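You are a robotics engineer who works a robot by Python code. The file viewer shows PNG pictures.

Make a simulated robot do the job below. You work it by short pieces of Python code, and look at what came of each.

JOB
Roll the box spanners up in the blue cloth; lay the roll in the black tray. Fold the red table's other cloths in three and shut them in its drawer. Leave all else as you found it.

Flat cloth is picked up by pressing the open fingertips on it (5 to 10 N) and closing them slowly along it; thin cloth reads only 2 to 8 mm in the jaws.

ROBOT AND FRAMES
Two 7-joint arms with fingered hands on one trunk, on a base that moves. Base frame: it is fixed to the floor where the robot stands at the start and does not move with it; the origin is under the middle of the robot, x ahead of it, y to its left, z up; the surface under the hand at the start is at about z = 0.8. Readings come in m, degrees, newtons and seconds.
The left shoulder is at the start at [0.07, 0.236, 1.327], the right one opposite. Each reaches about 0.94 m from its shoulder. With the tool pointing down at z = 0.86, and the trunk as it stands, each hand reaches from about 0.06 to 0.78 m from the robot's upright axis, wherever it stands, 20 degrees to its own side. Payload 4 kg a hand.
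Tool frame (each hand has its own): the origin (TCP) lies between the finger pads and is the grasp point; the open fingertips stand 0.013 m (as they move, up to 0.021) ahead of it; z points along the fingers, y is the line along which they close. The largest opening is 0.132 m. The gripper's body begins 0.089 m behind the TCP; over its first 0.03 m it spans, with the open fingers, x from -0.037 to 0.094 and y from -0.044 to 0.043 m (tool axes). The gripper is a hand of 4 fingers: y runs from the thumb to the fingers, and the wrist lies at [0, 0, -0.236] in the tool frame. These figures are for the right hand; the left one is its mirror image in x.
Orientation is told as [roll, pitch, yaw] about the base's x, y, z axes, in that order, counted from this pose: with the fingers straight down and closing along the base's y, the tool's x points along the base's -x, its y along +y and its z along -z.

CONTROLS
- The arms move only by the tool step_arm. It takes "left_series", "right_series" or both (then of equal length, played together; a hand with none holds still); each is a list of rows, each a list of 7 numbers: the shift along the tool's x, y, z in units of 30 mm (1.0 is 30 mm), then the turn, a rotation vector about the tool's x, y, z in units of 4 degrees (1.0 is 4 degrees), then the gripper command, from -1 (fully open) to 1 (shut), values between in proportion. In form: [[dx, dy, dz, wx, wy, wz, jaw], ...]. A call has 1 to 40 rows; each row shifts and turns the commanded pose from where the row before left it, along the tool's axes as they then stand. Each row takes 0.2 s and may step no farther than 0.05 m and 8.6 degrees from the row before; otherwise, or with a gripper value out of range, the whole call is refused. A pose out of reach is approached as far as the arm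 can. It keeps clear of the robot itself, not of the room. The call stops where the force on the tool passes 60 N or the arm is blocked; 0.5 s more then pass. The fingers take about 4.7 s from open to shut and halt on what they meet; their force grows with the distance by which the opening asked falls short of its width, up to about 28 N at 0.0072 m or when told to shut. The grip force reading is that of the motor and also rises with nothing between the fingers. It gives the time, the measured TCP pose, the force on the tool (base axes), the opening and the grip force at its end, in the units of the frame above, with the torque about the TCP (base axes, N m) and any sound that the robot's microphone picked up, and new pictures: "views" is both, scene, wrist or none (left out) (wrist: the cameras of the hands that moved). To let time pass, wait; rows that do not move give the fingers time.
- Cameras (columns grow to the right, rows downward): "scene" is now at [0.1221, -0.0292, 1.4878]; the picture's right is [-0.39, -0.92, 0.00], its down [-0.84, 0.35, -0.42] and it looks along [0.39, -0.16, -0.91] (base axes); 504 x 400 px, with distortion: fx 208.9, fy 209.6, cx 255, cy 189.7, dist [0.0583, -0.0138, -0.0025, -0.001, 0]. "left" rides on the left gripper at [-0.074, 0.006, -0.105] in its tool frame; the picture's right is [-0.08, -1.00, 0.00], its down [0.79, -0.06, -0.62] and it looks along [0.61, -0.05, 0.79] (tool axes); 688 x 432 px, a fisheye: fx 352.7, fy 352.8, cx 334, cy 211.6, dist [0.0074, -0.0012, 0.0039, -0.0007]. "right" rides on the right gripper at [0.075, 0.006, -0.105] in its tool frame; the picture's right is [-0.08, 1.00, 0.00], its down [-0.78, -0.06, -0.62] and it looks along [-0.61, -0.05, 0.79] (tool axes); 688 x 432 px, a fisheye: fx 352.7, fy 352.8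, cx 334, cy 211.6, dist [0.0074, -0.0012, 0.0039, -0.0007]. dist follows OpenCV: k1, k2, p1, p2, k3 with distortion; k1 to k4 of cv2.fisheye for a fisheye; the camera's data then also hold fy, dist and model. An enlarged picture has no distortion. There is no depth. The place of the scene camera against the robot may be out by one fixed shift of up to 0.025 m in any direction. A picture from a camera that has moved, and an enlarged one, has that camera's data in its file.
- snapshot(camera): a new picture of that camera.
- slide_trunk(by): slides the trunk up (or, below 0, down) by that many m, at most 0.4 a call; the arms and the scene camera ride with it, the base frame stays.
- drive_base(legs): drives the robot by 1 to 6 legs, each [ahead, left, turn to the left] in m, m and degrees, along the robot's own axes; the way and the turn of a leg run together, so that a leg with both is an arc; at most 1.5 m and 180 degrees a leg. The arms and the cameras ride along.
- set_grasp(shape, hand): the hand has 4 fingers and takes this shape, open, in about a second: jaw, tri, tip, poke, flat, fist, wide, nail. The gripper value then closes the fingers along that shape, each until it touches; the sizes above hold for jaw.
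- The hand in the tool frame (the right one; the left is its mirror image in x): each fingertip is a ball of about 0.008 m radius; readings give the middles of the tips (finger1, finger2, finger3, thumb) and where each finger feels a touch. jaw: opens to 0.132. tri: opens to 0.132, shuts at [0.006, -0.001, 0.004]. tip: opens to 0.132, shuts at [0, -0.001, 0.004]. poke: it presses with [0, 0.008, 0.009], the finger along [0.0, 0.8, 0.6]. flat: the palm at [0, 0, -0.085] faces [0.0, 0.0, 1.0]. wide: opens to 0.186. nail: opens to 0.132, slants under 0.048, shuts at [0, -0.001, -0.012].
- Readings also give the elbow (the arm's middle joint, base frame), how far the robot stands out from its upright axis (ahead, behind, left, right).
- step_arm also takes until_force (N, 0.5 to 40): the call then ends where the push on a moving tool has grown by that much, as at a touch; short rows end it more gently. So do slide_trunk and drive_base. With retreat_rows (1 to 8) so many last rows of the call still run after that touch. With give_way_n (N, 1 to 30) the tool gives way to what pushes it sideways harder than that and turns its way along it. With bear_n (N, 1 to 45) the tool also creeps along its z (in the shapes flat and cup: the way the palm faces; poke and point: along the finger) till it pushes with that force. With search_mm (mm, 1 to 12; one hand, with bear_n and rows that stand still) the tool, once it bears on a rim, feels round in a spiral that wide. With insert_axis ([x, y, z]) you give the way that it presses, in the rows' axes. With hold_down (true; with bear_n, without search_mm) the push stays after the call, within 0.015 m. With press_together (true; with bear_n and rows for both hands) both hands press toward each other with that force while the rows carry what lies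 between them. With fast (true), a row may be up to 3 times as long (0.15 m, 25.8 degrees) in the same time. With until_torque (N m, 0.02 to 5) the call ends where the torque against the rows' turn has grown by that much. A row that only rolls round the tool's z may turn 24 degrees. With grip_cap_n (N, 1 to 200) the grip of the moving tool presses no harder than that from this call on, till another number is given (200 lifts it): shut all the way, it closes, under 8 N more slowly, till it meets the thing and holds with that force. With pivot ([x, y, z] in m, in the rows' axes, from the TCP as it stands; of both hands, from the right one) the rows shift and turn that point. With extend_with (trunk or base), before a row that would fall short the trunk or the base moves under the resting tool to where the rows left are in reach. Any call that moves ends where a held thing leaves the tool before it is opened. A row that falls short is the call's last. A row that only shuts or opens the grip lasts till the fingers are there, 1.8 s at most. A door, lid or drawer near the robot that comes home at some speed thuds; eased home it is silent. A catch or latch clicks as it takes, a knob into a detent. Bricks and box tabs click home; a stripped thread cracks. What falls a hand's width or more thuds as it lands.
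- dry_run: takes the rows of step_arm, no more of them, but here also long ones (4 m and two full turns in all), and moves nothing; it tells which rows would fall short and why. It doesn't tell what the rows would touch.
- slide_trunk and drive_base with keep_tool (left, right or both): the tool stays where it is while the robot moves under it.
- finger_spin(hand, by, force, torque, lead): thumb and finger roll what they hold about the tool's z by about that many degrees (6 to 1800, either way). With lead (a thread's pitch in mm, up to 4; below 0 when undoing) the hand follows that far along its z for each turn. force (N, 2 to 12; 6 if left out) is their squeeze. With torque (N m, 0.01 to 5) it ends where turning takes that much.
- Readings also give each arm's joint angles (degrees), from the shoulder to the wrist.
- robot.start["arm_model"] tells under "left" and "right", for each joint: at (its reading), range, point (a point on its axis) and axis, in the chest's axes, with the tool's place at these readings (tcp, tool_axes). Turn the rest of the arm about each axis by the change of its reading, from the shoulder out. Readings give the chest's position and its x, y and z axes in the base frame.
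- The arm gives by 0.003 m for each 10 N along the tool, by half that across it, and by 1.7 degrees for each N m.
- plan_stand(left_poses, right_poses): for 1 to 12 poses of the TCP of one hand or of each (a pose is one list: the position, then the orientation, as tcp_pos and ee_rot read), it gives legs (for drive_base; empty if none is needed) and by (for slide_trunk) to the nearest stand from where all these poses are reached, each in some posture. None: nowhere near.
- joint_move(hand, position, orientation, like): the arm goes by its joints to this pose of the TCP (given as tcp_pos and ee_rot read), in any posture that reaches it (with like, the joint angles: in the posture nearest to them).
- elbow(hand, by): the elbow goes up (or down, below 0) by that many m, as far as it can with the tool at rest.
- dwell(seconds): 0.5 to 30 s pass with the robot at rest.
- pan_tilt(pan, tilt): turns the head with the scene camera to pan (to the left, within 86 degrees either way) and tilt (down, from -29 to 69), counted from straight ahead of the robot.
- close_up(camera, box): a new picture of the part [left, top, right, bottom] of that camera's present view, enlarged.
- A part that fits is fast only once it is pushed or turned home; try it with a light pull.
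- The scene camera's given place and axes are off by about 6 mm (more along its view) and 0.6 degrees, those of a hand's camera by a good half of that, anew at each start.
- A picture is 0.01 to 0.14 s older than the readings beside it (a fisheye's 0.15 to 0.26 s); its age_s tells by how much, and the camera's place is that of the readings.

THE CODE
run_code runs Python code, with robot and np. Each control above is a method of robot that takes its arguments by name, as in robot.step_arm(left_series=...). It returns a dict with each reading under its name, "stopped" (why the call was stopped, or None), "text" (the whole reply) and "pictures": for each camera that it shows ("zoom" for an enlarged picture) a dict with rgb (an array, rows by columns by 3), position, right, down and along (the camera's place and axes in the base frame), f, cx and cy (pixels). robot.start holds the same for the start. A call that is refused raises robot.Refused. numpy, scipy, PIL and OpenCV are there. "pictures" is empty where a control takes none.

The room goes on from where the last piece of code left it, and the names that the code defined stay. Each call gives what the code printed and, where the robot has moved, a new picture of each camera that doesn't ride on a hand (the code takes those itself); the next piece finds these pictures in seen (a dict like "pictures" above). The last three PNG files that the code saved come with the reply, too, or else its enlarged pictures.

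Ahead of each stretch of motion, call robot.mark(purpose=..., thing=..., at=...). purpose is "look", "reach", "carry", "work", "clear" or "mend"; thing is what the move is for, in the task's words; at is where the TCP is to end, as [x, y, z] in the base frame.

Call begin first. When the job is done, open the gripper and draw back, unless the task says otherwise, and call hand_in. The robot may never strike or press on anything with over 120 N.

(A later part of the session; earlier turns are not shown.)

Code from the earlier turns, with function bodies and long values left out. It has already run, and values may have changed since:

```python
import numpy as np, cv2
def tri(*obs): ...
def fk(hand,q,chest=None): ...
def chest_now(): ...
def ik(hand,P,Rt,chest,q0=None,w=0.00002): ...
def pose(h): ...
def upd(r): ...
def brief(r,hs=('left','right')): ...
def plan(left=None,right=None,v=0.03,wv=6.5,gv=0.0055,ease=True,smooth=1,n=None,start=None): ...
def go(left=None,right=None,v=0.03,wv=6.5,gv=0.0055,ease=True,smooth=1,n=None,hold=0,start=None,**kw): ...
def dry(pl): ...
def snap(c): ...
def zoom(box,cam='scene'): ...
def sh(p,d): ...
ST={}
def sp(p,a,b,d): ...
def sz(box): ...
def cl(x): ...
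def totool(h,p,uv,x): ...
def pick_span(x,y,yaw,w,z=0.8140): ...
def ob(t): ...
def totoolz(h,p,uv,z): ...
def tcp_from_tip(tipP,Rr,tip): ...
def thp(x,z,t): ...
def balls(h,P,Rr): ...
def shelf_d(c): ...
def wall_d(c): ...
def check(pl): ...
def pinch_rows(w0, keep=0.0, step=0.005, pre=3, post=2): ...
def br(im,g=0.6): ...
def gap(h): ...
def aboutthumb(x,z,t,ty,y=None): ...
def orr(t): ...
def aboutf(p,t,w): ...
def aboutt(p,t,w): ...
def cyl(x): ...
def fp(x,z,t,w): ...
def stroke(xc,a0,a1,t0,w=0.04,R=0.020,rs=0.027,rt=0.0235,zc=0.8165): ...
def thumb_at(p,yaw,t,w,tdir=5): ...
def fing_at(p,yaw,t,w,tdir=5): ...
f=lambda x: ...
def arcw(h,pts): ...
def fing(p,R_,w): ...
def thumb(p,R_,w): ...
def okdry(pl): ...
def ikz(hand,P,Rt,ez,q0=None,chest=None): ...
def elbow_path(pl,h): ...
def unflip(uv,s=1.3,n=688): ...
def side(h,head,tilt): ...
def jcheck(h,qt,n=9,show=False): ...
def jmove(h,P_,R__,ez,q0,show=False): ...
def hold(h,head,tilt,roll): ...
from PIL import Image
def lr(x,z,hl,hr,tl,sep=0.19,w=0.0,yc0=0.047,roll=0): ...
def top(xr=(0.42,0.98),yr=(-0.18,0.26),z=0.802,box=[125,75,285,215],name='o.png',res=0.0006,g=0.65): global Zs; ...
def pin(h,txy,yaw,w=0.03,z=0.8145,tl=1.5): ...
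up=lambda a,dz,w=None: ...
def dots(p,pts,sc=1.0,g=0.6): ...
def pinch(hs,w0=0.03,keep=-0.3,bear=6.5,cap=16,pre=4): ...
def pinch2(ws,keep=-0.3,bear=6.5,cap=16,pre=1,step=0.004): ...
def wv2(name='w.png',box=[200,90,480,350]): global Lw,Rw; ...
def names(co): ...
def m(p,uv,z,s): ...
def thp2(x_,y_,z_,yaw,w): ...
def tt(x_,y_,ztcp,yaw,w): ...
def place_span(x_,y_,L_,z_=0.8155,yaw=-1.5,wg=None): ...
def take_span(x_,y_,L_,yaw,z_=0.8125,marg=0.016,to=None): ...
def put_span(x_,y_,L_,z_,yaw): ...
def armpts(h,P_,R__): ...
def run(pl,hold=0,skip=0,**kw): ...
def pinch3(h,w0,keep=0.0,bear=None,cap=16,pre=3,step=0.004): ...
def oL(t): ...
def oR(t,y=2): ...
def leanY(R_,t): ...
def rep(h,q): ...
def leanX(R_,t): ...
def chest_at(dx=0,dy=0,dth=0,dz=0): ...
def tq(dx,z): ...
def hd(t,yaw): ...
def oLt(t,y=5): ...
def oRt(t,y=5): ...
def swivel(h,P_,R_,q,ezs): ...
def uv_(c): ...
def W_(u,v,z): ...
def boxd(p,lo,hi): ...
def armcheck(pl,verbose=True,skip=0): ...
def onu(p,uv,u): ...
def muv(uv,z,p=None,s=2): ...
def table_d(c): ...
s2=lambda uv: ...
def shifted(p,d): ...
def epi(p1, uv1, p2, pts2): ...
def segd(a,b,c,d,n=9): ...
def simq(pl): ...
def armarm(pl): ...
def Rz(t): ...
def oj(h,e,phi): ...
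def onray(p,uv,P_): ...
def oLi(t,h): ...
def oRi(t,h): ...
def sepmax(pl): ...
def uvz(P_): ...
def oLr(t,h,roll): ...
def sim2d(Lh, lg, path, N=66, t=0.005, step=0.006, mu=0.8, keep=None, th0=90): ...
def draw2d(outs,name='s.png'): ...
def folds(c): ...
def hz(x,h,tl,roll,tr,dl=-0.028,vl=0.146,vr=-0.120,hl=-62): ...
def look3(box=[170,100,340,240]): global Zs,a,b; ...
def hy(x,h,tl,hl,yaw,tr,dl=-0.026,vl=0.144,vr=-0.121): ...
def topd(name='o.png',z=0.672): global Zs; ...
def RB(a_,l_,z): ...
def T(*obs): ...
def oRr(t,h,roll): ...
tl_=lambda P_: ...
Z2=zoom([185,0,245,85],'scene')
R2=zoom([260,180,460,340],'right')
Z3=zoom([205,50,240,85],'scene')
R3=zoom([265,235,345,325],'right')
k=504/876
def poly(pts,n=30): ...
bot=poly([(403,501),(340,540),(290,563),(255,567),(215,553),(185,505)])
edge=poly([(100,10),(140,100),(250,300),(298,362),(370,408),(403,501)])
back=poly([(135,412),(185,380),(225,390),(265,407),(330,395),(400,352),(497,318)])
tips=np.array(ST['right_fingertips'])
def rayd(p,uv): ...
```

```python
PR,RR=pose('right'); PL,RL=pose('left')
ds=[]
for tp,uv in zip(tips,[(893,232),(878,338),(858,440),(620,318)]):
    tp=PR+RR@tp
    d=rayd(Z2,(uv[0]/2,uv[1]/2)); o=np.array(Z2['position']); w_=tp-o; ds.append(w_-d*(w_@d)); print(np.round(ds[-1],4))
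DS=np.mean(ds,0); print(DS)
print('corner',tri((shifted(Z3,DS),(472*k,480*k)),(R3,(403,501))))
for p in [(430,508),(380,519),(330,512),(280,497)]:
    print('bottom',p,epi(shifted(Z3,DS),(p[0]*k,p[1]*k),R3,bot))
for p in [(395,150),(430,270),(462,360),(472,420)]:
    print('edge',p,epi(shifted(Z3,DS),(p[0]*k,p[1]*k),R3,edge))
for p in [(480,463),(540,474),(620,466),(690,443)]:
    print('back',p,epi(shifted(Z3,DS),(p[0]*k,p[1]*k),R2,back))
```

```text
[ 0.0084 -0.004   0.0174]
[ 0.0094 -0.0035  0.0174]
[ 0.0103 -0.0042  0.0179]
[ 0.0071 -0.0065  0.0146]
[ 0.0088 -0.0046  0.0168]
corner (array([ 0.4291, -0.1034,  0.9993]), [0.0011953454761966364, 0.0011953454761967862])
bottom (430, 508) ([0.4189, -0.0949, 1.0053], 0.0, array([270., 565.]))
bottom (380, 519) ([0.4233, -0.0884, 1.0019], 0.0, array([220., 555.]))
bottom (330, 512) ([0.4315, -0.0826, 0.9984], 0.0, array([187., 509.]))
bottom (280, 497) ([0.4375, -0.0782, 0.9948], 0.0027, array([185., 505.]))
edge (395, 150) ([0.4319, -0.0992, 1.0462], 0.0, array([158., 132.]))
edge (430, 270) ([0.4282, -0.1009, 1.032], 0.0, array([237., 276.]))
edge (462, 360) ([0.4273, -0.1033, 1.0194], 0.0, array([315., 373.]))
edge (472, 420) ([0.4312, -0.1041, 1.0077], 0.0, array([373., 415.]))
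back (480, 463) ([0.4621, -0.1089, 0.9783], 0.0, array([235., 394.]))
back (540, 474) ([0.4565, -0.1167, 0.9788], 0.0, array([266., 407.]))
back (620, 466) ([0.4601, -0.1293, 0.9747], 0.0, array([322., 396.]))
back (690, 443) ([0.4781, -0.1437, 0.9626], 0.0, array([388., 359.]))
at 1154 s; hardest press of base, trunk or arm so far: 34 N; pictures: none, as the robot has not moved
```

```python
Lp=[(np.array([0.505,-0.055,1.285]),oLr(46,-48,70),0.0)]
pl=plan(left=Lp,v=0.02,wv=4)
pl2=plan(left=Lp,right=[(PR,RR,0.045)],v=0.02,wv=4)
print(armarm(pl2))
robot.mark(purpose='work',thing='green cloth',at=[0.505,-0.055,1.285])
r=run(pl,hold=2); brief(r)
r=robot.dwell(seconds=1.0); upd(r); print(gap('left'))
look3([170,0,280,110])
```

```text
(0.115, {'left': (array([111., -13., -28.,   6., -75., -29., -60.]), np.float64(0.0004)), 'right': (array([ 33.,  44., -61., 130.,  65., -54., 110.]), np.float64(0.0))})
rows 13 clear: shelf 0.341 wall 0.361 hands 0.115
left arm clear: shelf 0.436 wall 0.425 table 0.375 hand-table 0.398 q [114. -12. -62.  13. -76.   3. -44.] elb [0.104, 0.1716, 1.3805]
t 1157.1 stopped: None
left p [0.5068, -0.0552, 1.2866] rot [-19.5, 42.5, 104.4] F [-0.7, -1.0, -1.9] w 0.0 gf 17.8 elb [0.101, 0.1761, 1.3859] q [112.7, -13.3, -26.6, 3.9, -74.8, -29.8, -61.4]
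right p [0.3946, -0.1498, 1.1055] rot [-81.3, 77.9, 100.4] F [1.3, -0.3, -1.7] w 0.0439 gf 0.0 elb [0.022, -0.4309, 1.012] q [33.1, 43.5, -60.7, 130.6, 66.5, -53.4, 107.9]
  | left_mean force: [-0.64, -0.94, -1.9]
  | right_mean force: [1.39, -0.24, -1.67]
  | left joints allow a turn about the tool's z of: [110.0, -230.0]
  | hardest press of base, trunk or arm so far: 34 N
  | stops so far: 2
0.0153
at 1159 s; hardest press of base, trunk or arm so far: 34 N; pictures: scene, w.png, z.png
```

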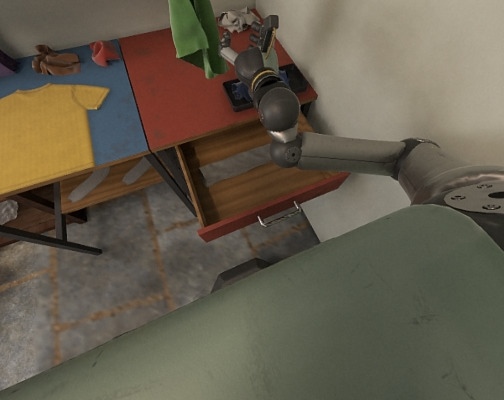

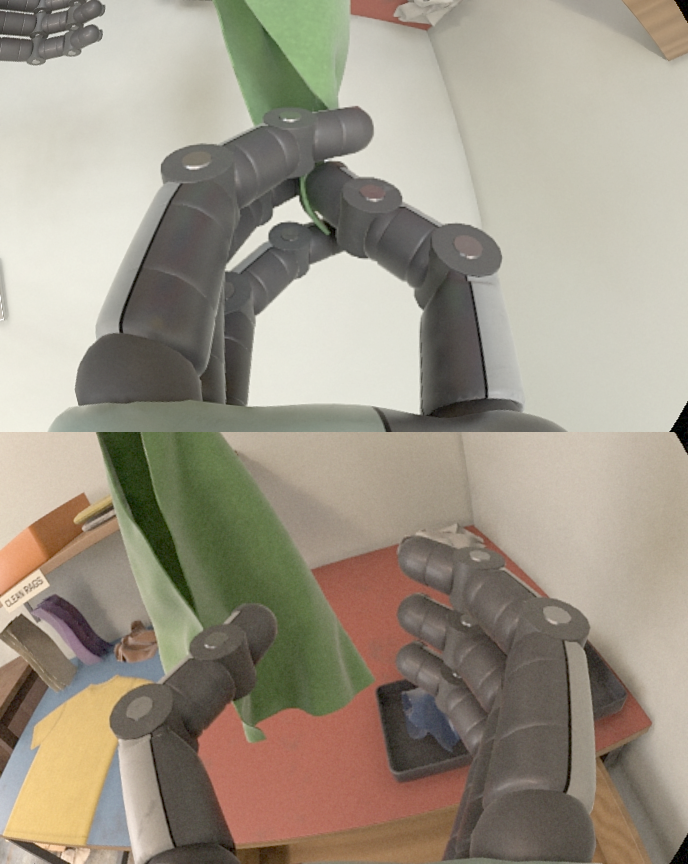

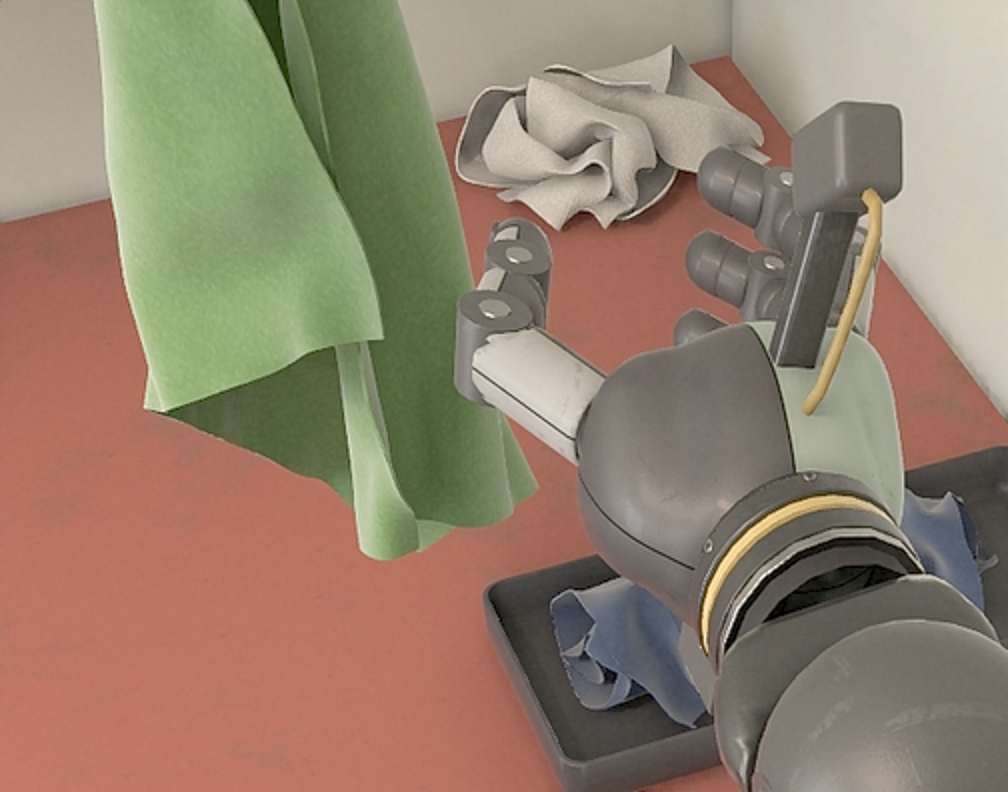

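```python
Z3=zoom([195,48,235,88],'scene'); R3=zoom([215,235,305,325],'right')
Image.fromarray(np.hstack([np.array(Image.fromarray(br(Z3['rgb'])).resize((876,688))),br(R3['rgb'])])).save('w.png')
```

```text
at 1159 s; hardest press of base, trunk or arm so far: 34 N; pictures: w.png
```

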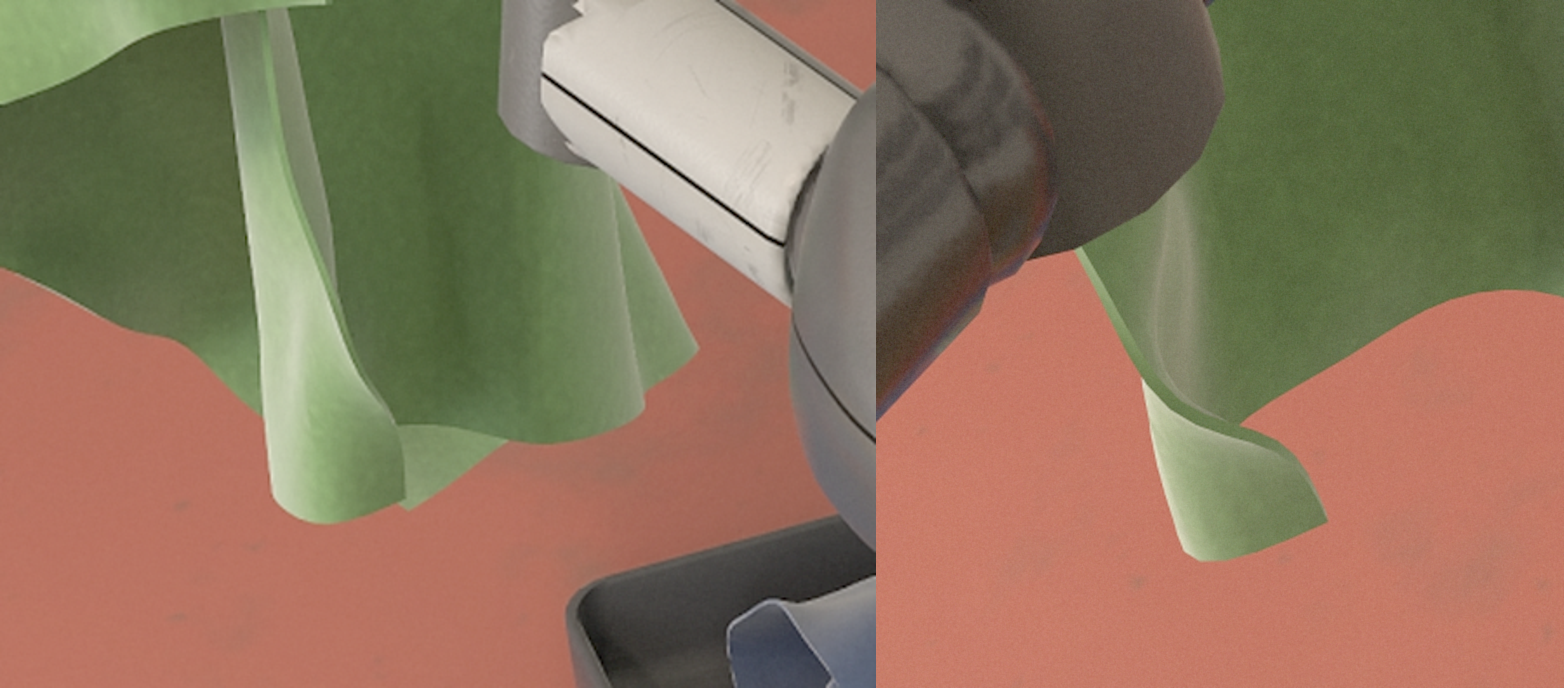

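```python
Zc=shifted(Z3,DS)
print('corner',tri((Zc,(405*k,498*k)),(R3,(451,521))))
bot=poly([(451,521),(390,545),(330,561),(308,550)])
for p in [(360,518),(325,523),(275,495)]:
    print('bottom',p,epi(Zc,(p[0]*k,p[1]*k),R3,bot))
edge=poly([(203,250),(265,380),(320,415),(400,445),(451,521)])
for p in [(285,150),(320,265),(355,360),(395,420)]:
    print('edge',p,epi(Zc,(p[0]*k,p[1]*k),R3,edge))
back=poly([(370,420),(480,350),(580,300),(640,290),(688,297)])
for p in [(400,425),(450,427),(500,440)]:
    print('back',p,epi(Zc,(p[0]*k,p[1]*k),R3,back))
```

```text
corner (array([ 0.4329, -0.0719,  0.9958]), [0.00111555504980148, 0.0011155550498017663])
bottom (360, 518) ([0.426, -0.0632, 1.0005], 0.0, array([329., 560.]))
bottom (325, 523) ([0.4305, -0.0581, 0.997], 0.0004, array([308., 550.]))
bottom (275, 495) ([0.4358, -0.0536, 0.9954], 0.0042, array([308., 550.]))
edge (285, 150) ([0.4335, -0.0668, 1.0465], 0.007, array([203., 250.]))
edge (320, 265) ([0.4343, -0.0657, 1.0361], 0.0, array([204., 253.]))
edge (355, 360) ([0.4286, -0.0675, 1.0244], 0.0, array([267., 381.]))
edge (395, 420) ([0.4307, -0.0719, 1.012], 0.0, array([372., 435.]))
back (400, 425) ([0.4615, -0.0753, 0.9887], 0.0, array([541., 319.]))
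back (450, 427) ([0.4701, -0.0842, 0.9803], 0.0, array([652., 292.]))
back (500, 440) ([0.4651, -0.0907, 0.9818], 0.0017, array([688., 297.]))
at 1159 s; hardest press of base, trunk or arm so far: 34 N; pictures: none, as the robot has not moved
```

```python
G=np.array([0.441,-0.063,1.018]); Rg=oRt(88,2)
pre=G-0.055*Rg[:,2]
pl=plan(right=[(pre,Rg,0.046)],v=0.022)
pl2=plan(right=[(pre,Rg,0.046)],left=[(pose('left')[0],pose('left')[1],0)],v=0.022)
print(armarm(pl2)); print(np.round(elbow_path(pl,'right'),3))
robot.mark(purpose='reach',thing='green cloth',at=G.tolist())
r=run(pl,hold=2); brief(r)
R4=zoom([180,40,520,380],'right'); Z4=zoom([185,30,245,100],'scene')
Image.fromarray(np.hstack([np.array(Image.fromarray(br(Z4['rgb'])).resize((876,688))),br(R4['rgb'])])).save('w.png')
```

```text
(0.203, {'left': (array([112., -13., -18.,   3., -72., -38., -66.]), np.float64(0.0001)), 'right': (array([ 30.,  28., -70., 117.,  75., -41.,  90.]), np.float64(0.0))})
[[ 0.023 -0.432  1.013]
 [ 0.025 -0.4    0.988]
 [ 0.024 -0.364  0.965]]
rows 8 clear: shelf 0.446 wall 0.283 hands 0.203
right arm clear: shelf 0.573 wall 0.017 table 0.134 hand-table 0.199 q [ 30.  28. -70. 117.  75. -41.  90.] elb [0.0228, -0.3481, 0.9573]
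t 1161.2 stopped: None
left p [0.5069, -0.0545, 1.286] rot [-19.5, 42.6, 104.5] F [-0.8, -1.0, -1.5] w 0.0 gf 18.5 elb [0.101, 0.1761, 1.3851] q [112.7, -13.3, -27.8, 4.1, -75.0, -28.8, -60.9]
right p [0.3859, -0.0644, 1.0198] rot [-5.9, 87.7, 175.9] F [1.0, -0.5, -1.7] w 0.0443 gf 0.0 elb [-0.0081, -0.332, 0.9338] q [22.7, 24.4, -61.1, 118.7, 69.4, -38.0, 86.1]
  | left_mean force: [-0.85, -0.88, -1.67]
  | right_mean force: [1.27, -0.19, -1.66]
  | right joints allow a turn about the tool's z of: [100.0, -260.0]
  | hardest press of base, trunk or arm so far: 34 N
  | stops so far: 2
at 1161 s; hardest press of base, trunk or arm so far: 34 N; pictures: scene, w.png
```

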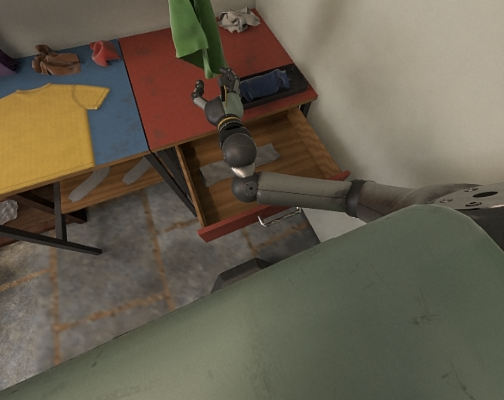

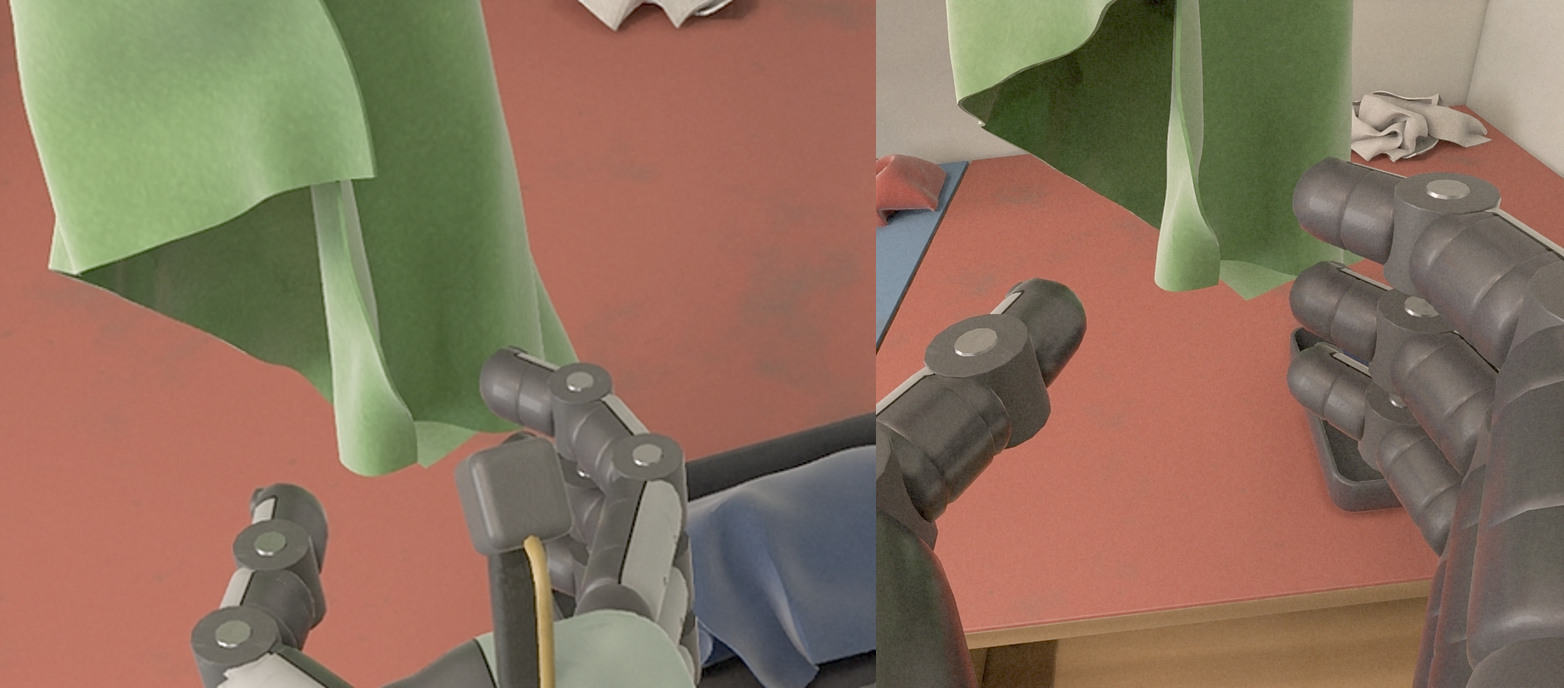

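```python
PR,RR=pose('right')
C,e=tri((R3,(451,521)),(R4,(1220-876,284))); print(C,e,(C-PR)@RR)
for p in [(1200,289),(1180,291),(1157,283)]:
    X=epi(R4,(p[0]-876,p[1]),R3,bot); print('bottom',p,X,np.round((np.array(X[0])-PR)@RR,3))
for p in [(1185,120),(1193,180),(1203,215),(1217,248)]:
    X=epi(R4,(p[0]-876,p[1]),R3,edge); print('edge',p,X,np.round((np.array(X[0])-PR)@RR,3))
for p in [(1222,260),(1245,262),(1270,272)]:
    X=epi(R4,(p[0]-876,p[1]),R3,back); print('back',p,X,np.round((np.array(X[0])-PR)@RR,3))
```

```text
[ 0.4298 -0.0741  0.9991] [0.0005394193572693354, 0.0005394193572694209] [-0.0189  0.0112  0.0444]
bottom (1200, 289) ([0.4264, -0.068, 1.0006], 0.0, array([375., 549.])) [-0.018  0.005  0.041]
bottom (1180, 291) ([0.4268, -0.0621, 0.9999], 0.0, array([323., 557.])) [-0.018 -0.001  0.042]
bottom (1157, 283) ([0.4317, -0.0564, 0.9977], 0.0023, array([308., 550.])) [-0.02  -0.006  0.047]
edge (1185, 120) ([0.4276, -0.0694, 1.0463], 0.0032, array([203., 250.])) [0.028 0.006 0.04 ]
edge (1193, 180) ([0.4296, -0.0681, 1.0327], 0.0, array([234., 315.])) [0.015 0.005 0.043]
edge (1203, 215) ([0.4266, -0.0702, 1.024], 0.0, array([291., 396.])) [0.006 0.007 0.04 ]
edge (1217, 248) ([0.43, -0.0734, 1.0118], 0.0, array([387., 440.])) [-0.006  0.01   0.044]
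back (1222, 260) ([0.4633, -0.0747, 0.9868], 0.0, array([544., 318.])) [-0.03   0.013  0.078]
back (1245, 262) ([0.4696, -0.083, 0.9815], 0.0, array([638., 290.])) [-0.035  0.021  0.085]
back (1270, 272) ([0.4656, -0.0907, 0.9811], 0.0019, array([688., 297.])) [-0.035  0.029  0.08 ]
at 1161 s; hardest press of base, trunk or arm so far: 34 N; pictures: none, as the robot has not moved
```

```python
G=PR+RR@np.array([0.001,0.001,0.057])
r=run(plan(right=[(G,RR,0.038)],v=0.02))
r=run(plan(right=[(G,RR,0.0)]),hold=4,grip_cap_n=18); brief(r); print(gap('right'))
R4=zoom([180,40,520,380],'right'); Z4=zoom([185,30,245,100],'scene')
Image.fromarray(np.hstack([np.array(Image.fromarray(br(Z4['rgb'])).resize((876,688))),br(R4['rgb'])])).save('w.png')
```

```text
rows 5 clear: shelf 0.392 wall 0.364 hands 0.206
right arm clear: shelf 0.517 wall 0.118 table 0.135 hand-table 0.183 q [ 28.  24. -58. 109.  59. -40.  98.] elb [0.0196, -0.33, 0.9483]
rows 9 clear: shelf 0.392 wall 0.364 hands 0.206
right arm clear: shelf 0.517 wall 0.118 table 0.136 hand-table 0.183 q [ 28.  24. -58. 109.  59. -40.  98.] elb [0.0204, -0.3306, 0.9493]
t 1167.3 stopped: None
left p [0.5069, -0.0547, 1.2861] rot [-19.5, 42.6, 104.5] F [-0.9, -1.1, -1.9] w 0.0 gf 17.8 elb [0.1008, 0.1749, 1.3871] q [112.9, -13.4, -29.1, 4.0, -75.1, -27.5, -60.4]
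right p [0.4428, -0.0635, 1.0187] rot [-4.6, 88.0, 177.3] F [1.2, -0.4, -1.4] w 0.0025 gf 17.7 elb [0.0178, -0.3312, 0.95] q [27.8, 24.5, -58.4, 109.2, 59.4, -39.6, 97.4]
  | left_mean force: [-0.91, -1.05, -1.8]
  | right_mean force: [1.28, -0.31, -1.46]
  | right joints allow a turn about the tool's z of: [100.0, -290.0]
  | hardest press of base, trunk or arm so far: 34 N
  | stops so far: 2
0.0172
at 1167 s; hardest press of base, trunk or arm so far: 34 N; pictures: scene, w.png
```

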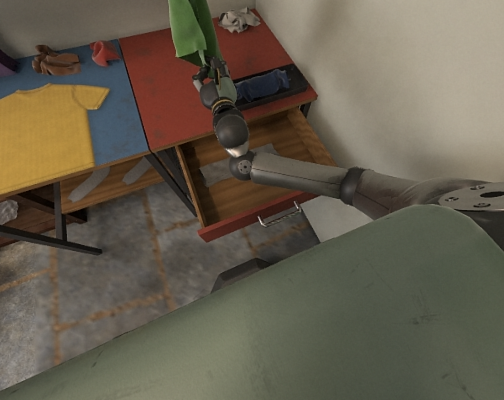

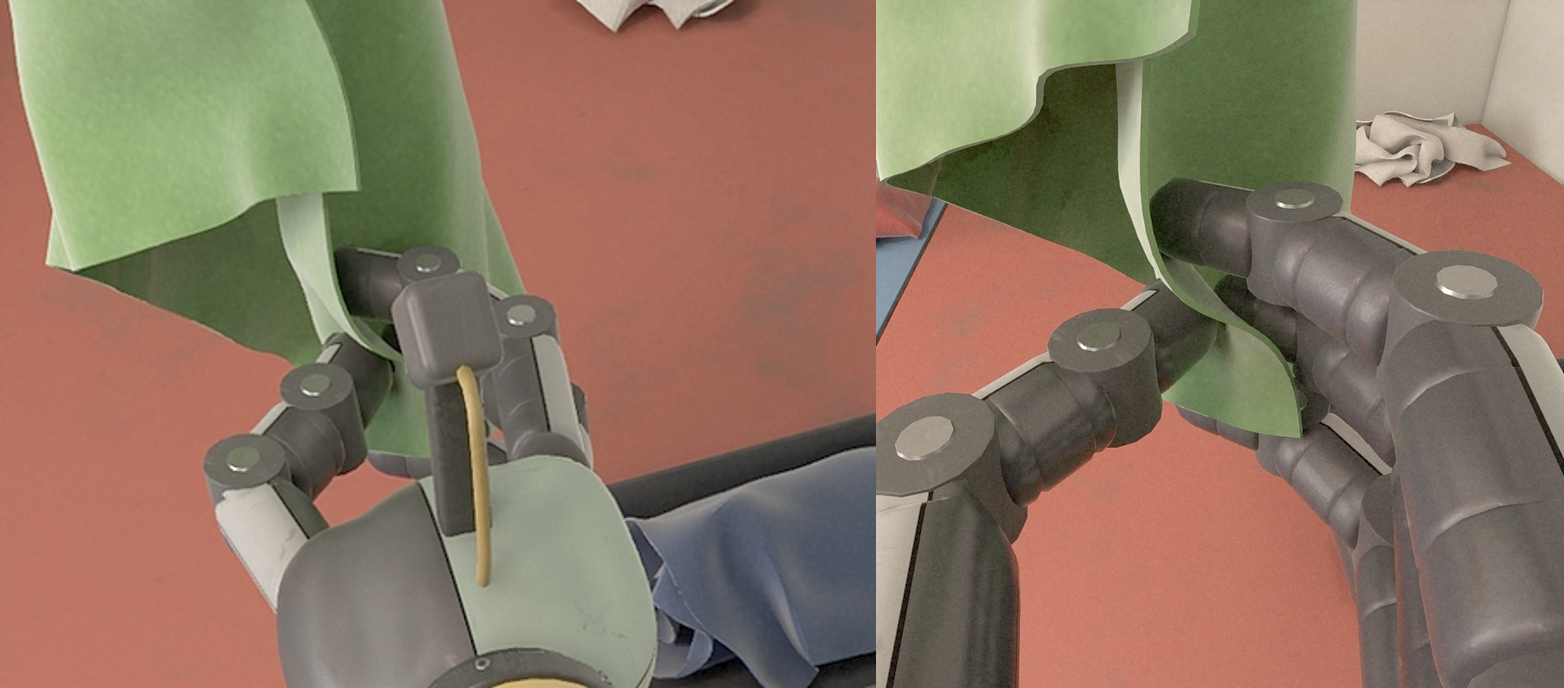

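```python
PL,RL=pose('left'); PR,RR=pose('right'); print(np.linalg.norm(PL-PR),uvz(PL),uvz(PR))
def arc(s):
    mid=(PL+PR)/2*(1-s)+W_(-0.07,0.012,1.085)*s
    d0=(PL-PR)/np.linalg.norm(PL-PR); d1=W_(0,0.265,-0.025)-W_(0,0,0); d1/=np.linalg.norm(d1)
    om=np.arccos(d0@d1); d=(np.sin((1-s)*om)*d0+np.sin(s*om)*d1)/np.sin(om)
    L_=0.275*(1-s)+0.262*s-0.012*np.sin(np.pi*s)
    return mid+d*L_/2,mid-d*L_/2
Lp=[];Rp=[]
for s in (0.25,0.5,0.75,1.0):
    l_,r_=arc(s)
    Lp.append((l_,oLr(46+14*s,-48-14*s,70-8*s),0.0)); Rp.append((r_,oRr(88-22*s,2+3*s,-90*s),0.0))
pl=plan(left=Lp,right=Rp,v=0.022,wv=5)
print(check(pl),armarm(pl),sepmax(pl),okdry(pl)); armcheck(pl); print(np.round(elbow_path(pl,'right'),2))
```

```text
0.27511635720182115 [0.068 0.076 1.286] [0.003 0.073 1.019]
rows 21 clear: shelf 0.340 wall 0.166 hands 0.165
(np.float64(0.3399665285643813), np.float64(0.16622062697152507), np.float64(0.16520871838255213)) (0.165, {'left': (array([ 94.,  -9., -96.,   3., -83.,  63., -90.]), np.float64(0.0727)), 'right': (array([ 47.,  76., -39., 132., -48., -48., 117.]), np.float64(0.0))}) 0.27511635720182115 True
left arm clear: shelf 0.299 wall 0.471 table 0.328 hand-table 0.254 q [ 94.  -9. -96.   3. -83.  63. -90.] elb [0.141, 0.1859, 1.2526]
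right arm clear: shelf 0.518 wall -0.094 table 0.136 hand-table 0.183 q [ 47.  76. -40. 132. -48. -48. 117.] elb [-0.0325, -0.5492, 1.1772]
[[ 0.02 -0.33  0.95]
 [ 0.02 -0.37  0.97]
 [ 0.01 -0.43  0.99]
 [-0.01 -0.47  1.04]
 [-0.02 -0.52  1.09]
 [-0.03 -0.54  1.13]
 [-0.04 -0.55  1.16]
 [-0.03 -0.55  1.18]]
at 1168 s; hardest press of base, trunk or arm so far: 34 N; pictures: scene
```

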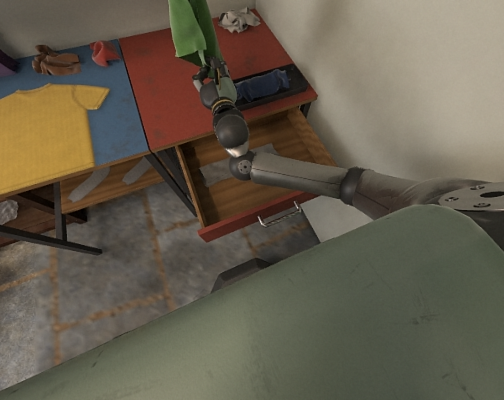

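```python
ch=chest_now(); print(type(ch),ch[0])
def chest_up(dz): c=chest_now(); return (np.array(c[0])+np.array([0,0,dz]),)+tuple(c[1:])
def simp(pl,h,q0,ch):
    q=np.array(q0,float); out=[]
    for P_,R__ in zip(pl[h][0],pl[h][1]):
        q,e,ea,el=ik(h,P_,R__,ch,q); out.append((np.round(q),round(float(e),4),np.round(el,3),round(float(uv_(el)[1]),3)))
    return out
PR,RR=pose('right')
for dz in (0,0.10):
    ch=chest_up(dz)
    q=np.array(ST['right_joint angles'],float)
    for qs in ([28,24,-58,109,59,-40,97],[20,0,-30,109,30,-45,80],[20,-12,-10,109,5,-45,70]):
        q0,e,ea,el=ik('right',PR,RR,ch,np.array(qs,float))
        o=simp(pl,'right',q0,ch)
        print(dz,np.round(q0),np.round(el,3),'->',o[len(o)//2][2:],o[-1])
```

```text
<class 'tuple'> [-0.2465 -0.0007  1.2311]
0 [ 28.  24. -58. 109.  59. -40.  98.] [ 0.019 -0.331  0.949] -> (array([-0.018, -0.503,  1.068]), -0.32) (array([ 47.,  75., -39., 132., -48., -48., 117.]), 0.0, array([-0.032, -0.549,  1.176]), -0.365)
0 [ 10.   4. -30. 111.  37. -29.  81.] [-0.073 -0.228  0.893] -> (array([-0.078, -0.405,  0.942]), -0.217) (array([ 25.,  55.,  -3., 131., -68., -52., 108.]), 0.0, array([-0.019, -0.498,  1.059]), -0.315)
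0 [  2. -17. -12. 112.  18. -24.  67.] [-0.124 -0.119  0.902] -> (array([-0.108, -0.274,  0.889]), -0.084) (array([ 24.,  38.,   8., 131., -83., -57., 103.]), 0.0, array([ 0.002, -0.431,  0.997]), -0.251)
0.1 [ 23.  23. -61.  96.  57. -28. 109.] [-0.005 -0.326  1.033] -> (array([-0.024, -0.484,  1.135]), -0.301) (array([ 37.,  77., -56., 129.,  -6., -50.,  88.]), 0.0, array([-0.051, -0.553,  1.261]), -0.367)
0.1 [  6.   6. -31.  99.  34. -15.  90.] [-0.097 -0.24   0.988] -> (array([-0.106, -0.411,  1.038]), -0.22) (array([  5.,  62., -15., 129., -17., -51.,  76.]), 0.0, array([-0.085, -0.526,  1.164]), -0.337)
0.1 [ -1. -14.  -9. 100.  13. -10.  74.] [-0.145 -0.135  0.995] -> (array([-0.153, -0.286,  0.987]), -0.092) (array([ -1.,  34.,   6., 128., -33., -54.,  57.]), 0.0, array([-0.111, -0.422,  1.045]), -0.23)
at 1168 s; hardest press of base, trunk or arm so far: 34 N; pictures: none, as the robot has not moved
```

```python
robot.mark(purpose='carry',thing='green cloth',at=W_(-0.07,-0.11,1.09).tolist())
r=robot.slide_trunk(by=0.10,keep_tool='both'); upd(r); brief(r)
r=robot.elbow(hand='right',by=-0.05); upd(r); brief(r,('right',)); print(gap('left'),gap('right'))
```

```text
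t 1169.5 stopped: None
left p [0.5074, -0.055, 1.286] rot [-19.5, 42.5, 104.3] F [-1.2, -1.0, -2.2] w 0.0 gf 18.2 elb [0.0929, 0.15, 1.3999] q [115.6, -15.9, -53.2, 1.0, -76.0, -3.6, -53.4]
right p [0.4426, -0.0635, 1.0185] rot [-4.7, 88.0, 177.2] F [1.2, -0.3, -1.6] w 0.0007 gf 18.4 elb [0.016, -0.3321, 0.9592] q [27.4, 24.7, -59.2, 108.1, 59.3, -38.5, 98.9]
  | left hand out of reach, approached as far as the arm can: row 1
  | hardest press of base, trunk or arm so far: 34 N
  | stops so far: 2
t 1170.8 stopped: None
right p [0.4426, -0.064, 1.0185] rot [-6.6, 88.0, 175.3] F [1.3, -0.3, -1.6] w 0.0007 gf 18.1 elb [-0.0519, -0.269, 0.9131] q [13.2, 11.6, -38.0, 109.7, 44.0, -30.3, 87.4]
  | hardest press of base, trunk or arm so far: 34 N
  | stops so far: 2
0.0153 0.0172
at 1171 s; hardest press of base, trunk or arm so far: 34 N; pictures: scene
```

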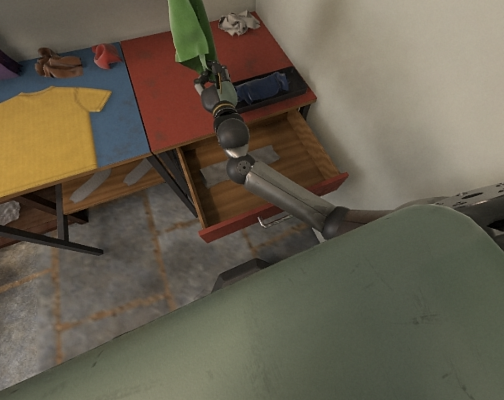

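```python
print(ST['trunk travel left (down, up)'],chest_now()[0])
q=np.array(ST['left_joint angles'],float)
for q4 in (1,10,15,20,25,30,40,50):
    qq=q.copy(); qq[3]=q4; pts=fk('left',qq,chest_now())[2]; print(q4,np.round(np.linalg.norm(pts[5]-pts[1]),4),np.round(np.linalg.norm(pts[6]-pts[1]),4))
PL,RL=pose('left')
for qs in ([112,0,-60,35,-60,-10,-50],[105,5,-80,40,-50,-10,-50]):
    print(ik('left',PL,RL,chest_now(),np.array(qs,float)))
PR,RR=pose('right')
Lp=[];Rp=[]
for s in (0.25,0.5):
    l_,r_=arc(s)
    Lp.append((l_,oLr(46+14*s,-48-14*s,70-8*s),0.0)); Rp.append((r_,oRr(88-22*s,2+3*s,-90*s),0.0))
pl=plan(left=Lp,right=Rp,v=0.022,wv=5)
print(dry(pl))
```

```text
[-0.721, 0.219] [-0.2469 -0.0008  1.2424]
1 0.6517 0.6732
10 0.6542 0.6759
15 0.6538 0.6757
20 0.6523 0.6742
25 0.6495 0.6715
30 0.6455 0.6675
40 0.634 0.656
50 0.6177 0.6397
(array([112.0667,  -9.7604, -62.5731,  17.9185, -75.134 ,   2.1886,
       -41.6908]), np.float64(2.4234126862387127e-05), np.float64(0.011103374927098387), array([0.1113, 0.1839, 1.3826]))
(array([112.784 ,  -7.1024, -72.5224,  25.0313, -72.1778,  10.3877,
       -34.1394]), np.float64(1.3247221583431605e-05), np.float64(0.006625519364300776), array([0.1133, 0.1979, 1.3831]))
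left hand would fall short: row 1, 2, 3, 4, 5, 6, 7, 8, 9, 10, 11, 12 (row 1: joint 4 at its end (1 is at the shoulder); short by 0.005 m and 0.0 degrees; another posture of the arm reaches the last pose; with extend_with the robot looks for a place from which the rows are in reach)
left fingertips at the last pose, as now bent (base frame): [[0.442, 0.018, 1.185], [0.429, -0.008, 1.192], [0.441, -0.014, 1.219], [0.437, 0.001, 1.201]]
right fingertips at the last pose, as now bent (base frame): [[0.417, -0.176, 1.052], [0.421, -0.201, 1.044], [0.411, -0.21, 1.021], [0.412, -0.19, 1.034]]
at 1172 s; hardest press of base, trunk or arm so far: 34 N; pictures: scene
```

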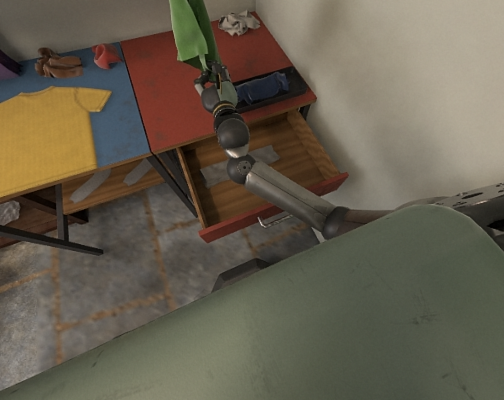

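```python
Pt=np.array([0.488,-0.038,1.272]); Rt=oLr(48,-50,69)
q1,e,ea,el=ik('left',Pt,Rt,chest_now(),np.array([112,-7,-60,35,-72,0,-45.])); print(np.round(q1),e,el,np.linalg.norm(Pt-PR))
q0=np.array(ST['left_joint angles'],float)
print([round(float(np.linalg.norm(fk('left',q0+(q1-q0)*s,chest_now())[0]-PR)),3) for s in np.linspace(0,1,8)])
from scipy.spatial.transform import Rotation as Rot
Rdown=np.array([[-1,0,0],[0,1,0],[0,0,-1.]])
def eul(R_): return Rot.from_matrix(R_@Rdown.T).as_euler('xyz',degrees=True)
print(eul(RL),ST['left_ee_rot'])
```

```text
[103.   3. -57.  46. -76.  -5. -33.] 5.55342173789097e-06 [0.1318 0.2656 1.3364] 0.25884244242395804
[0.277, 0.281, 0.283, 0.283, 0.281, 0.276, 0.268, 0.259]
[-19.5  42.5 104.3] [-19.5, 42.5, 104.3]
at 1172 s; hardest press of base, trunk or arm so far: 34 N; pictures: none, as the robot has not moved
```

```python
r=run(plan(right=[(PR+np.array([-0.005,-0.035,0.02]),oRr(86,2,-15),0.0)],v=0.022,wv=5))
r=robot.joint_move(hand='left',position=Pt.tolist(),orientation=eul(Rt).tolist(),like=q1.tolist()); upd(r); brief(r); print(gap('left'),gap('right'))
```

```text
rows 6 clear: shelf 0.392 wall 0.329 hands 0.193
right arm clear: shelf 0.518 wall 0.145 table 0.133 hand-table 0.183 q [ 15.  18. -37. 115.  43. -38.  76.] elb [-0.0419, -0.3096, 0.9239]
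t 1175.8 stopped: None
left p [0.4888, -0.0374, 1.2724] rot [-21.6, 44.1, 100.4] F [-0.5, -1.3, -1.6] w 0.0 gf 17.7 elb [0.13, 0.269, 1.336] q [103.0, 3.6, -56.9, 47.2, -76.0, -4.8, -32.6]
right p [0.438, -0.0983, 1.039] rot [75.0, 74.2, -102.3] F [1.2, -0.1, -1.8] w 0.0 gf 18.1 elb [-0.044, -0.3079, 0.922] q [14.2, 18.2, -36.8, 116.0, 43.2, -38.6, 74.6]
  | hardest press of base, trunk or arm so far: 34 N
  | stops so far: 2
0.0164 0.0184
at 1176 s; hardest press of base, trunk or arm so far: 34 N; pictures: scene
```

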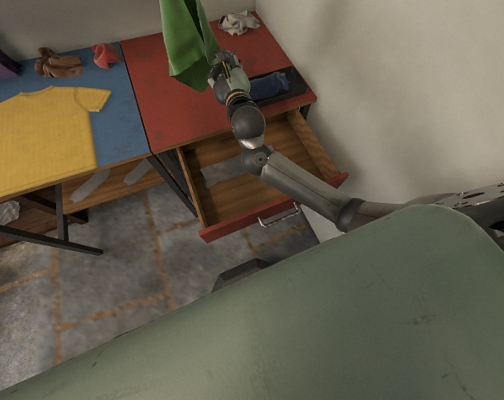

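```python
r=robot.slide_trunk(by=0.088,keep_tool='both'); upd(r); brief(r); print(chest_now()[0])
PL,RL=pose('left'); PR,RR=pose('right')
def arc(s,end=W_(-0.07,0.025,1.075),L0=None):
    mid=(PL+PR)/2*(1-s)+end*s
    d0=(PL-PR)/np.linalg.norm(PL-PR); d1=W_(0,0.265,-0.025)-W_(0,0,0); d1/=np.linalg.norm(d1)
    om=np.arccos(d0@d1); d=(np.sin((1-s)*om)*d0+np.sin(s*om)*d1)/np.sin(om)
    L_=np.linalg.norm(PL-PR)*(1-s)+0.262*s
    return mid+d*L_/2,mid-d*L_/2
Lp=[];Rp=[]
for s in (0.25,0.5,0.75,1.0):
    l_,r_=arc(s)
    Lp.append((l_,oLr(48+12*s,-50-12*s,69-7*s),0.0)); Rp.append((r_,oRr(86-24*s,2+0*s,-15-75*s),0.0))
pl=plan(left=Lp,right=Rp,v=0.022,wv=5)
print(check(pl),armarm(pl),sepmax(pl),okdry(pl)); armcheck(pl); print(np.round(elbow_path(pl,'right'),2))
for qs in ([5,0,-20,105,20,-20,65],[0,-12,-8,105,10,-15,55]):
    q0,e,ea,el=ik('right',PR,RR,chest_now(),np.array(qs,float)); o=simp(pl,'right',q0,chest_now()); print(np.round(q0),np.round(el,3),'->',o[-1])
```

```text
t 1179.7 stopped: None
left p [0.4876, -0.0381, 1.2719] rot [-21.5, 44.1, 100.4] F [-0.7, -1.2, -1.9] w 0.0 gf 17.9 elb [0.138, 0.3002, 1.3558] q [91.4, 8.7, -58.0, 61.0, -70.3, -9.8, -30.7]
right p [0.4378, -0.0978, 1.0388] rot [74.9, 74.2, -102.4] F [1.2, -0.4, -1.5] w 0.0 gf 18.3 elb [-0.072, -0.3139, 1.0041] q [9.4, 18.9, -38.7, 106.0, 41.2, -26.0, 82.7]
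  | hardest press of base, trunk or arm so far: 34 N
  | stops so far: 2
[-0.2467 -0.0004  1.3304]
rows 18 clear: shelf 0.345 wall 0.184 hands 0.160
(np.float64(0.34526461857881585), np.float64(0.18427299012960457), np.float64(0.1597546670052178)) (0.16, {'left': (array([ 54.,  35., -57.,  99., -45.,  -7., -56.]), np.float64(0.0)), 'right': (array([ 14.,  60., -20., 128., -29., -58.,  86.]), np.float64(0.0))}) 0.26199999999999996 True
left arm clear: shelf 0.434 wall 0.496 table 0.332 hand-table 0.245 q [ 54.  35. -57.  99. -45.  -7. -55.] elb [0.0315, 0.4404, 1.1667]
right arm clear: shelf 0.528 wall -0.056 table 0.182 hand-table 0.206 q [ 14.  60. -20. 128. -29. -58.  86.] elb [-0.0581, -0.5136, 1.1572]
[[-0.07 -0.31  1.  ]
 [-0.07 -0.35  1.01]
 [-0.08 -0.4   1.04]
 [-0.08 -0.44  1.07]
 [-0.07 -0.48  1.1 ]
 [-0.07 -0.5   1.14]
 [-0.06 -0.51  1.16]]
[  0.  -0. -17. 107.  22. -20.  68.] [-0.129 -0.214  0.983] -> (array([  4.,  32.,   3., 128., -37., -63.,  61.]), 0.0, array([-0.091, -0.407,  1.039]), -0.217)
[ -2. -13.  -6. 107.  10. -18.  59.] [-0.149 -0.145  0.992] -> (array([  3.,  15.,  12., 128., -38., -65.,  44.]), 0.0, array([-0.098, -0.321,  1.   ]), -0.131)
at 1180 s; hardest press of base, trunk or arm so far: 34 N; pictures: scene
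```

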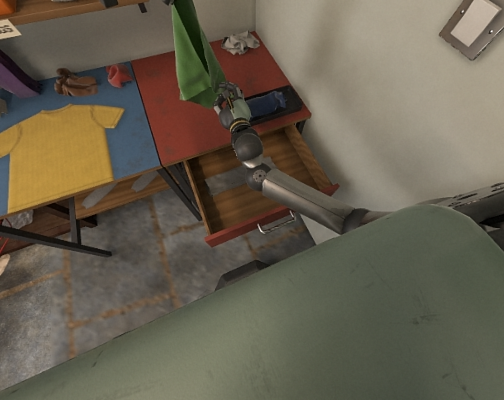

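```python
def wp(s):
    l_,r_=arc(s); return (l_,oLr(48+12*s,-50-12*s,69-7*s),0.0),(r_,oRr(86-24*s,2,-15-75*s),0.0)
WPS={s:wp(s) for s in (0.2,0.42,0.6,0.8,1.0)}
pl=plan(left=[WPS[0.2][0],WPS[0.42][0]],right=[WPS[0.2][1],WPS[0.42][1]],v=0.022,wv=5)
r=run(pl); brief(r)
r=robot.elbow(hand='right',by=-0.08); upd(r); brief(r,('right',)); print(gap('left'),gap('right'))
pl=plan(left=[WPS[s][0] for s in (0.6,0.8,1.0)],right=[WPS[s][1] for s in (0.6,0.8,1.0)],v=0.022,wv=5)
print(check(pl),armarm(pl),sepmax(pl),okdry(pl)); armcheck(pl); print(np.round(elbow_path(pl,'right'),2))
```

```text
rows 9 clear: shelf 0.345 wall 0.246 hands 0.165
left arm clear: shelf 0.434 wall 0.496 table 0.476 hand-table 0.389 q [ 77.  23. -55.  84. -64.  -9. -36.] elb [0.109, 0.3851, 1.2714]
right arm clear: shelf 0.528 wall 0.039 table 0.182 hand-table 0.206 q [  7.  38. -36. 117.  33. -43.  68.] elb [-0.0772, -0.4196, 1.0506]
t 1183.6 stopped: None
left p [0.4381, 0.0051, 1.2039] rot [-28.4, 46.7, 88.3] F [-0.4, -1.2, -1.8] w 0.0 gf 17.8 elb [0.1071, 0.3859, 1.272] q [76.6, 23.5, -54.9, 84.7, -64.4, -9.5, -35.8]
right p [0.4134, -0.185, 1.0393] rot [70.7, 42.0, -101.4] F [0.8, -0.1, -1.1] w 0.0 gf 17.9 elb [-0.0801, -0.42, 1.0497] q [7.1, 37.8, -35.7, 118.1, 33.8, -43.4, 67.4]
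  | left joints allow a turn about the tool's z of: [180.0, -220.0]
  | right joints allow a turn about the tool's z of: [130.0, -270.0]
  | hardest press of base, trunk or arm so far: 34 N
  | stops so far: 2
t 1185.1 stopped: None
right p [0.4134, -0.1846, 1.0388] rot [70.6, 42.0, -101.3] F [0.9, -0.1, -0.9] w 0.0 gf 18.1 elb [-0.149, -0.2769, 0.9851] q [-4.2, 8.9, -8.2, 118.8, 12.8, -38.5, 46.9]
  | hardest press of base, trunk or arm so far: 34 N
  | stops so far: 2
0.0164 0.0173
rows 12 clear: shelf 0.359 wall 0.184 hands 0.164
(np.float64(0.3589971456951573), np.float64(0.18427299012960457), np.float64(0.1639726526710261)) (0.164, {'left': (array([ 54.,  34., -57.,  99., -45.,  -7., -56.]), np.float64(0.0)), 'right': (array([  3.,  24.,   8., 128., -38., -64.,  53.]), np.float64(0.0))}) 0.26199999999999996 True
left arm clear: shelf 0.434 wall 0.561 table 0.332 hand-table 0.245 q [ 54.  34. -57.  99. -45.  -7. -55.] elb [0.0317, 0.4404, 1.1658]
right arm clear: shelf 0.573 wall 0.091 table 0.220 hand-table 0.222 q [  3.  23.   8. 128. -38. -64.  53.] elb [-0.096, -0.3635, 1.0158]
[[-0.15 -0.28  0.99]
 [-0.14 -0.31  0.99]
 [-0.13 -0.34  1.  ]
 [-0.12 -0.36  1.01]
 [-0.1  -0.36  1.02]]
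at 1186 s; hardest press of base, trunk or arm so far: 34 N; pictures: scene
```

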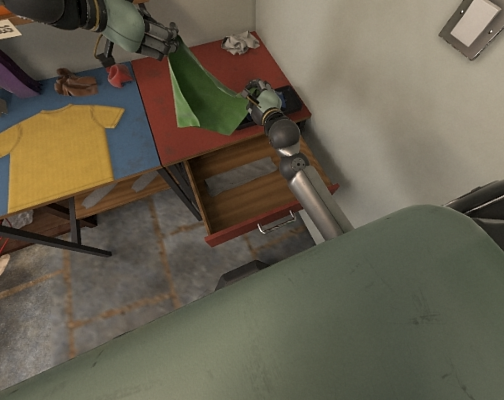

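```python
E_L=(W_(-0.13,0.157,0.985),oLr(56,-62,62),0.0); E_R=(W_(-0.13,-0.105,1.005),oRr(55,2,-90),0.0)
pl=plan(left=[WPS[0.6][0],WPS[0.8][0],E_L],right=[WPS[0.6][1],WPS[0.8][1],E_R],v=0.022,wv=5)
print(armarm(pl),sepmax(pl)); print(np.round(elbow_path(pl,'right'),2))
robot.mark(purpose='carry',thing='green cloth',at=E_R[0].tolist())
r=run(pl,hold=3); brief(r); print(gap('left'),gap('right'))
r=robot.dwell(seconds=1.0); upd(r)
look3([160,90,330,240])
```

```text
(0.158, {'left': (array([ 46.,  37., -61., 105., -40., -13., -59.]), np.float64(0.0)), 'right': (array([-11.,  28.,   5., 131., -28., -61.,  50.]), np.float64(0.0))}) 0.26276224995230957
[[-0.15 -0.28  0.99]
 [-0.14 -0.3   0.99]
 [-0.13 -0.34  1.  ]
 [-0.14 -0.37  1.01]
 [-0.16 -0.39  1.02]]
rows 14 clear: shelf 0.359 wall 0.184 hands 0.158
left arm clear: shelf 0.434 wall 0.561 table 0.289 hand-table 0.206 q [ 46.  37. -61. 105. -40. -13. -59.] elb [-0.0031, 0.4514, 1.136]
right arm clear: shelf 0.573 wall 0.074 table 0.220 hand-table 0.222 q [-11.  28.   5. 131. -28. -61.  50.] elb [-0.1716, -0.3938, 1.0246]
t 1189.1 stopped: None
left p [0.302, 0.0061, 0.9843] rot [-34.8, 46.9, 74.4] F [-0.2, -1.4, -1.8] w 0.0 gf 18.2 elb [-0.0049, 0.4509, 1.136] q [45.3, 37.6, -61.0, 105.9, -40.4, -13.7, -59.0]
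right p [0.3272, -0.2544, 1.0055] rot [55.0, -0.2, -88.0] F [0.2, 0.0, 0.1] w 0.0 gf 17.8 elb [-0.1729, -0.3969, 1.0258] q [-11.5, 28.3, 5.2, 131.2, -27.5, -60.9, 50.4]
  | left_mean force: [-0.21, -1.31, -1.77]
  | right_mean force: [-0.03, -0.13, 0.0]
  | left joints allow a turn about the tool's z of: [120.0, -250.0]
  | right joints allow a turn about the tool's z of: [90.0, -260.0]
  | hardest press of base, trunk or arm so far: 34 N
  | stops so far: 2
0.0164 0.0173
at 1190 s; hardest press of base, trunk or arm so far: 34 N; pictures: scene, w.png, z.png
```

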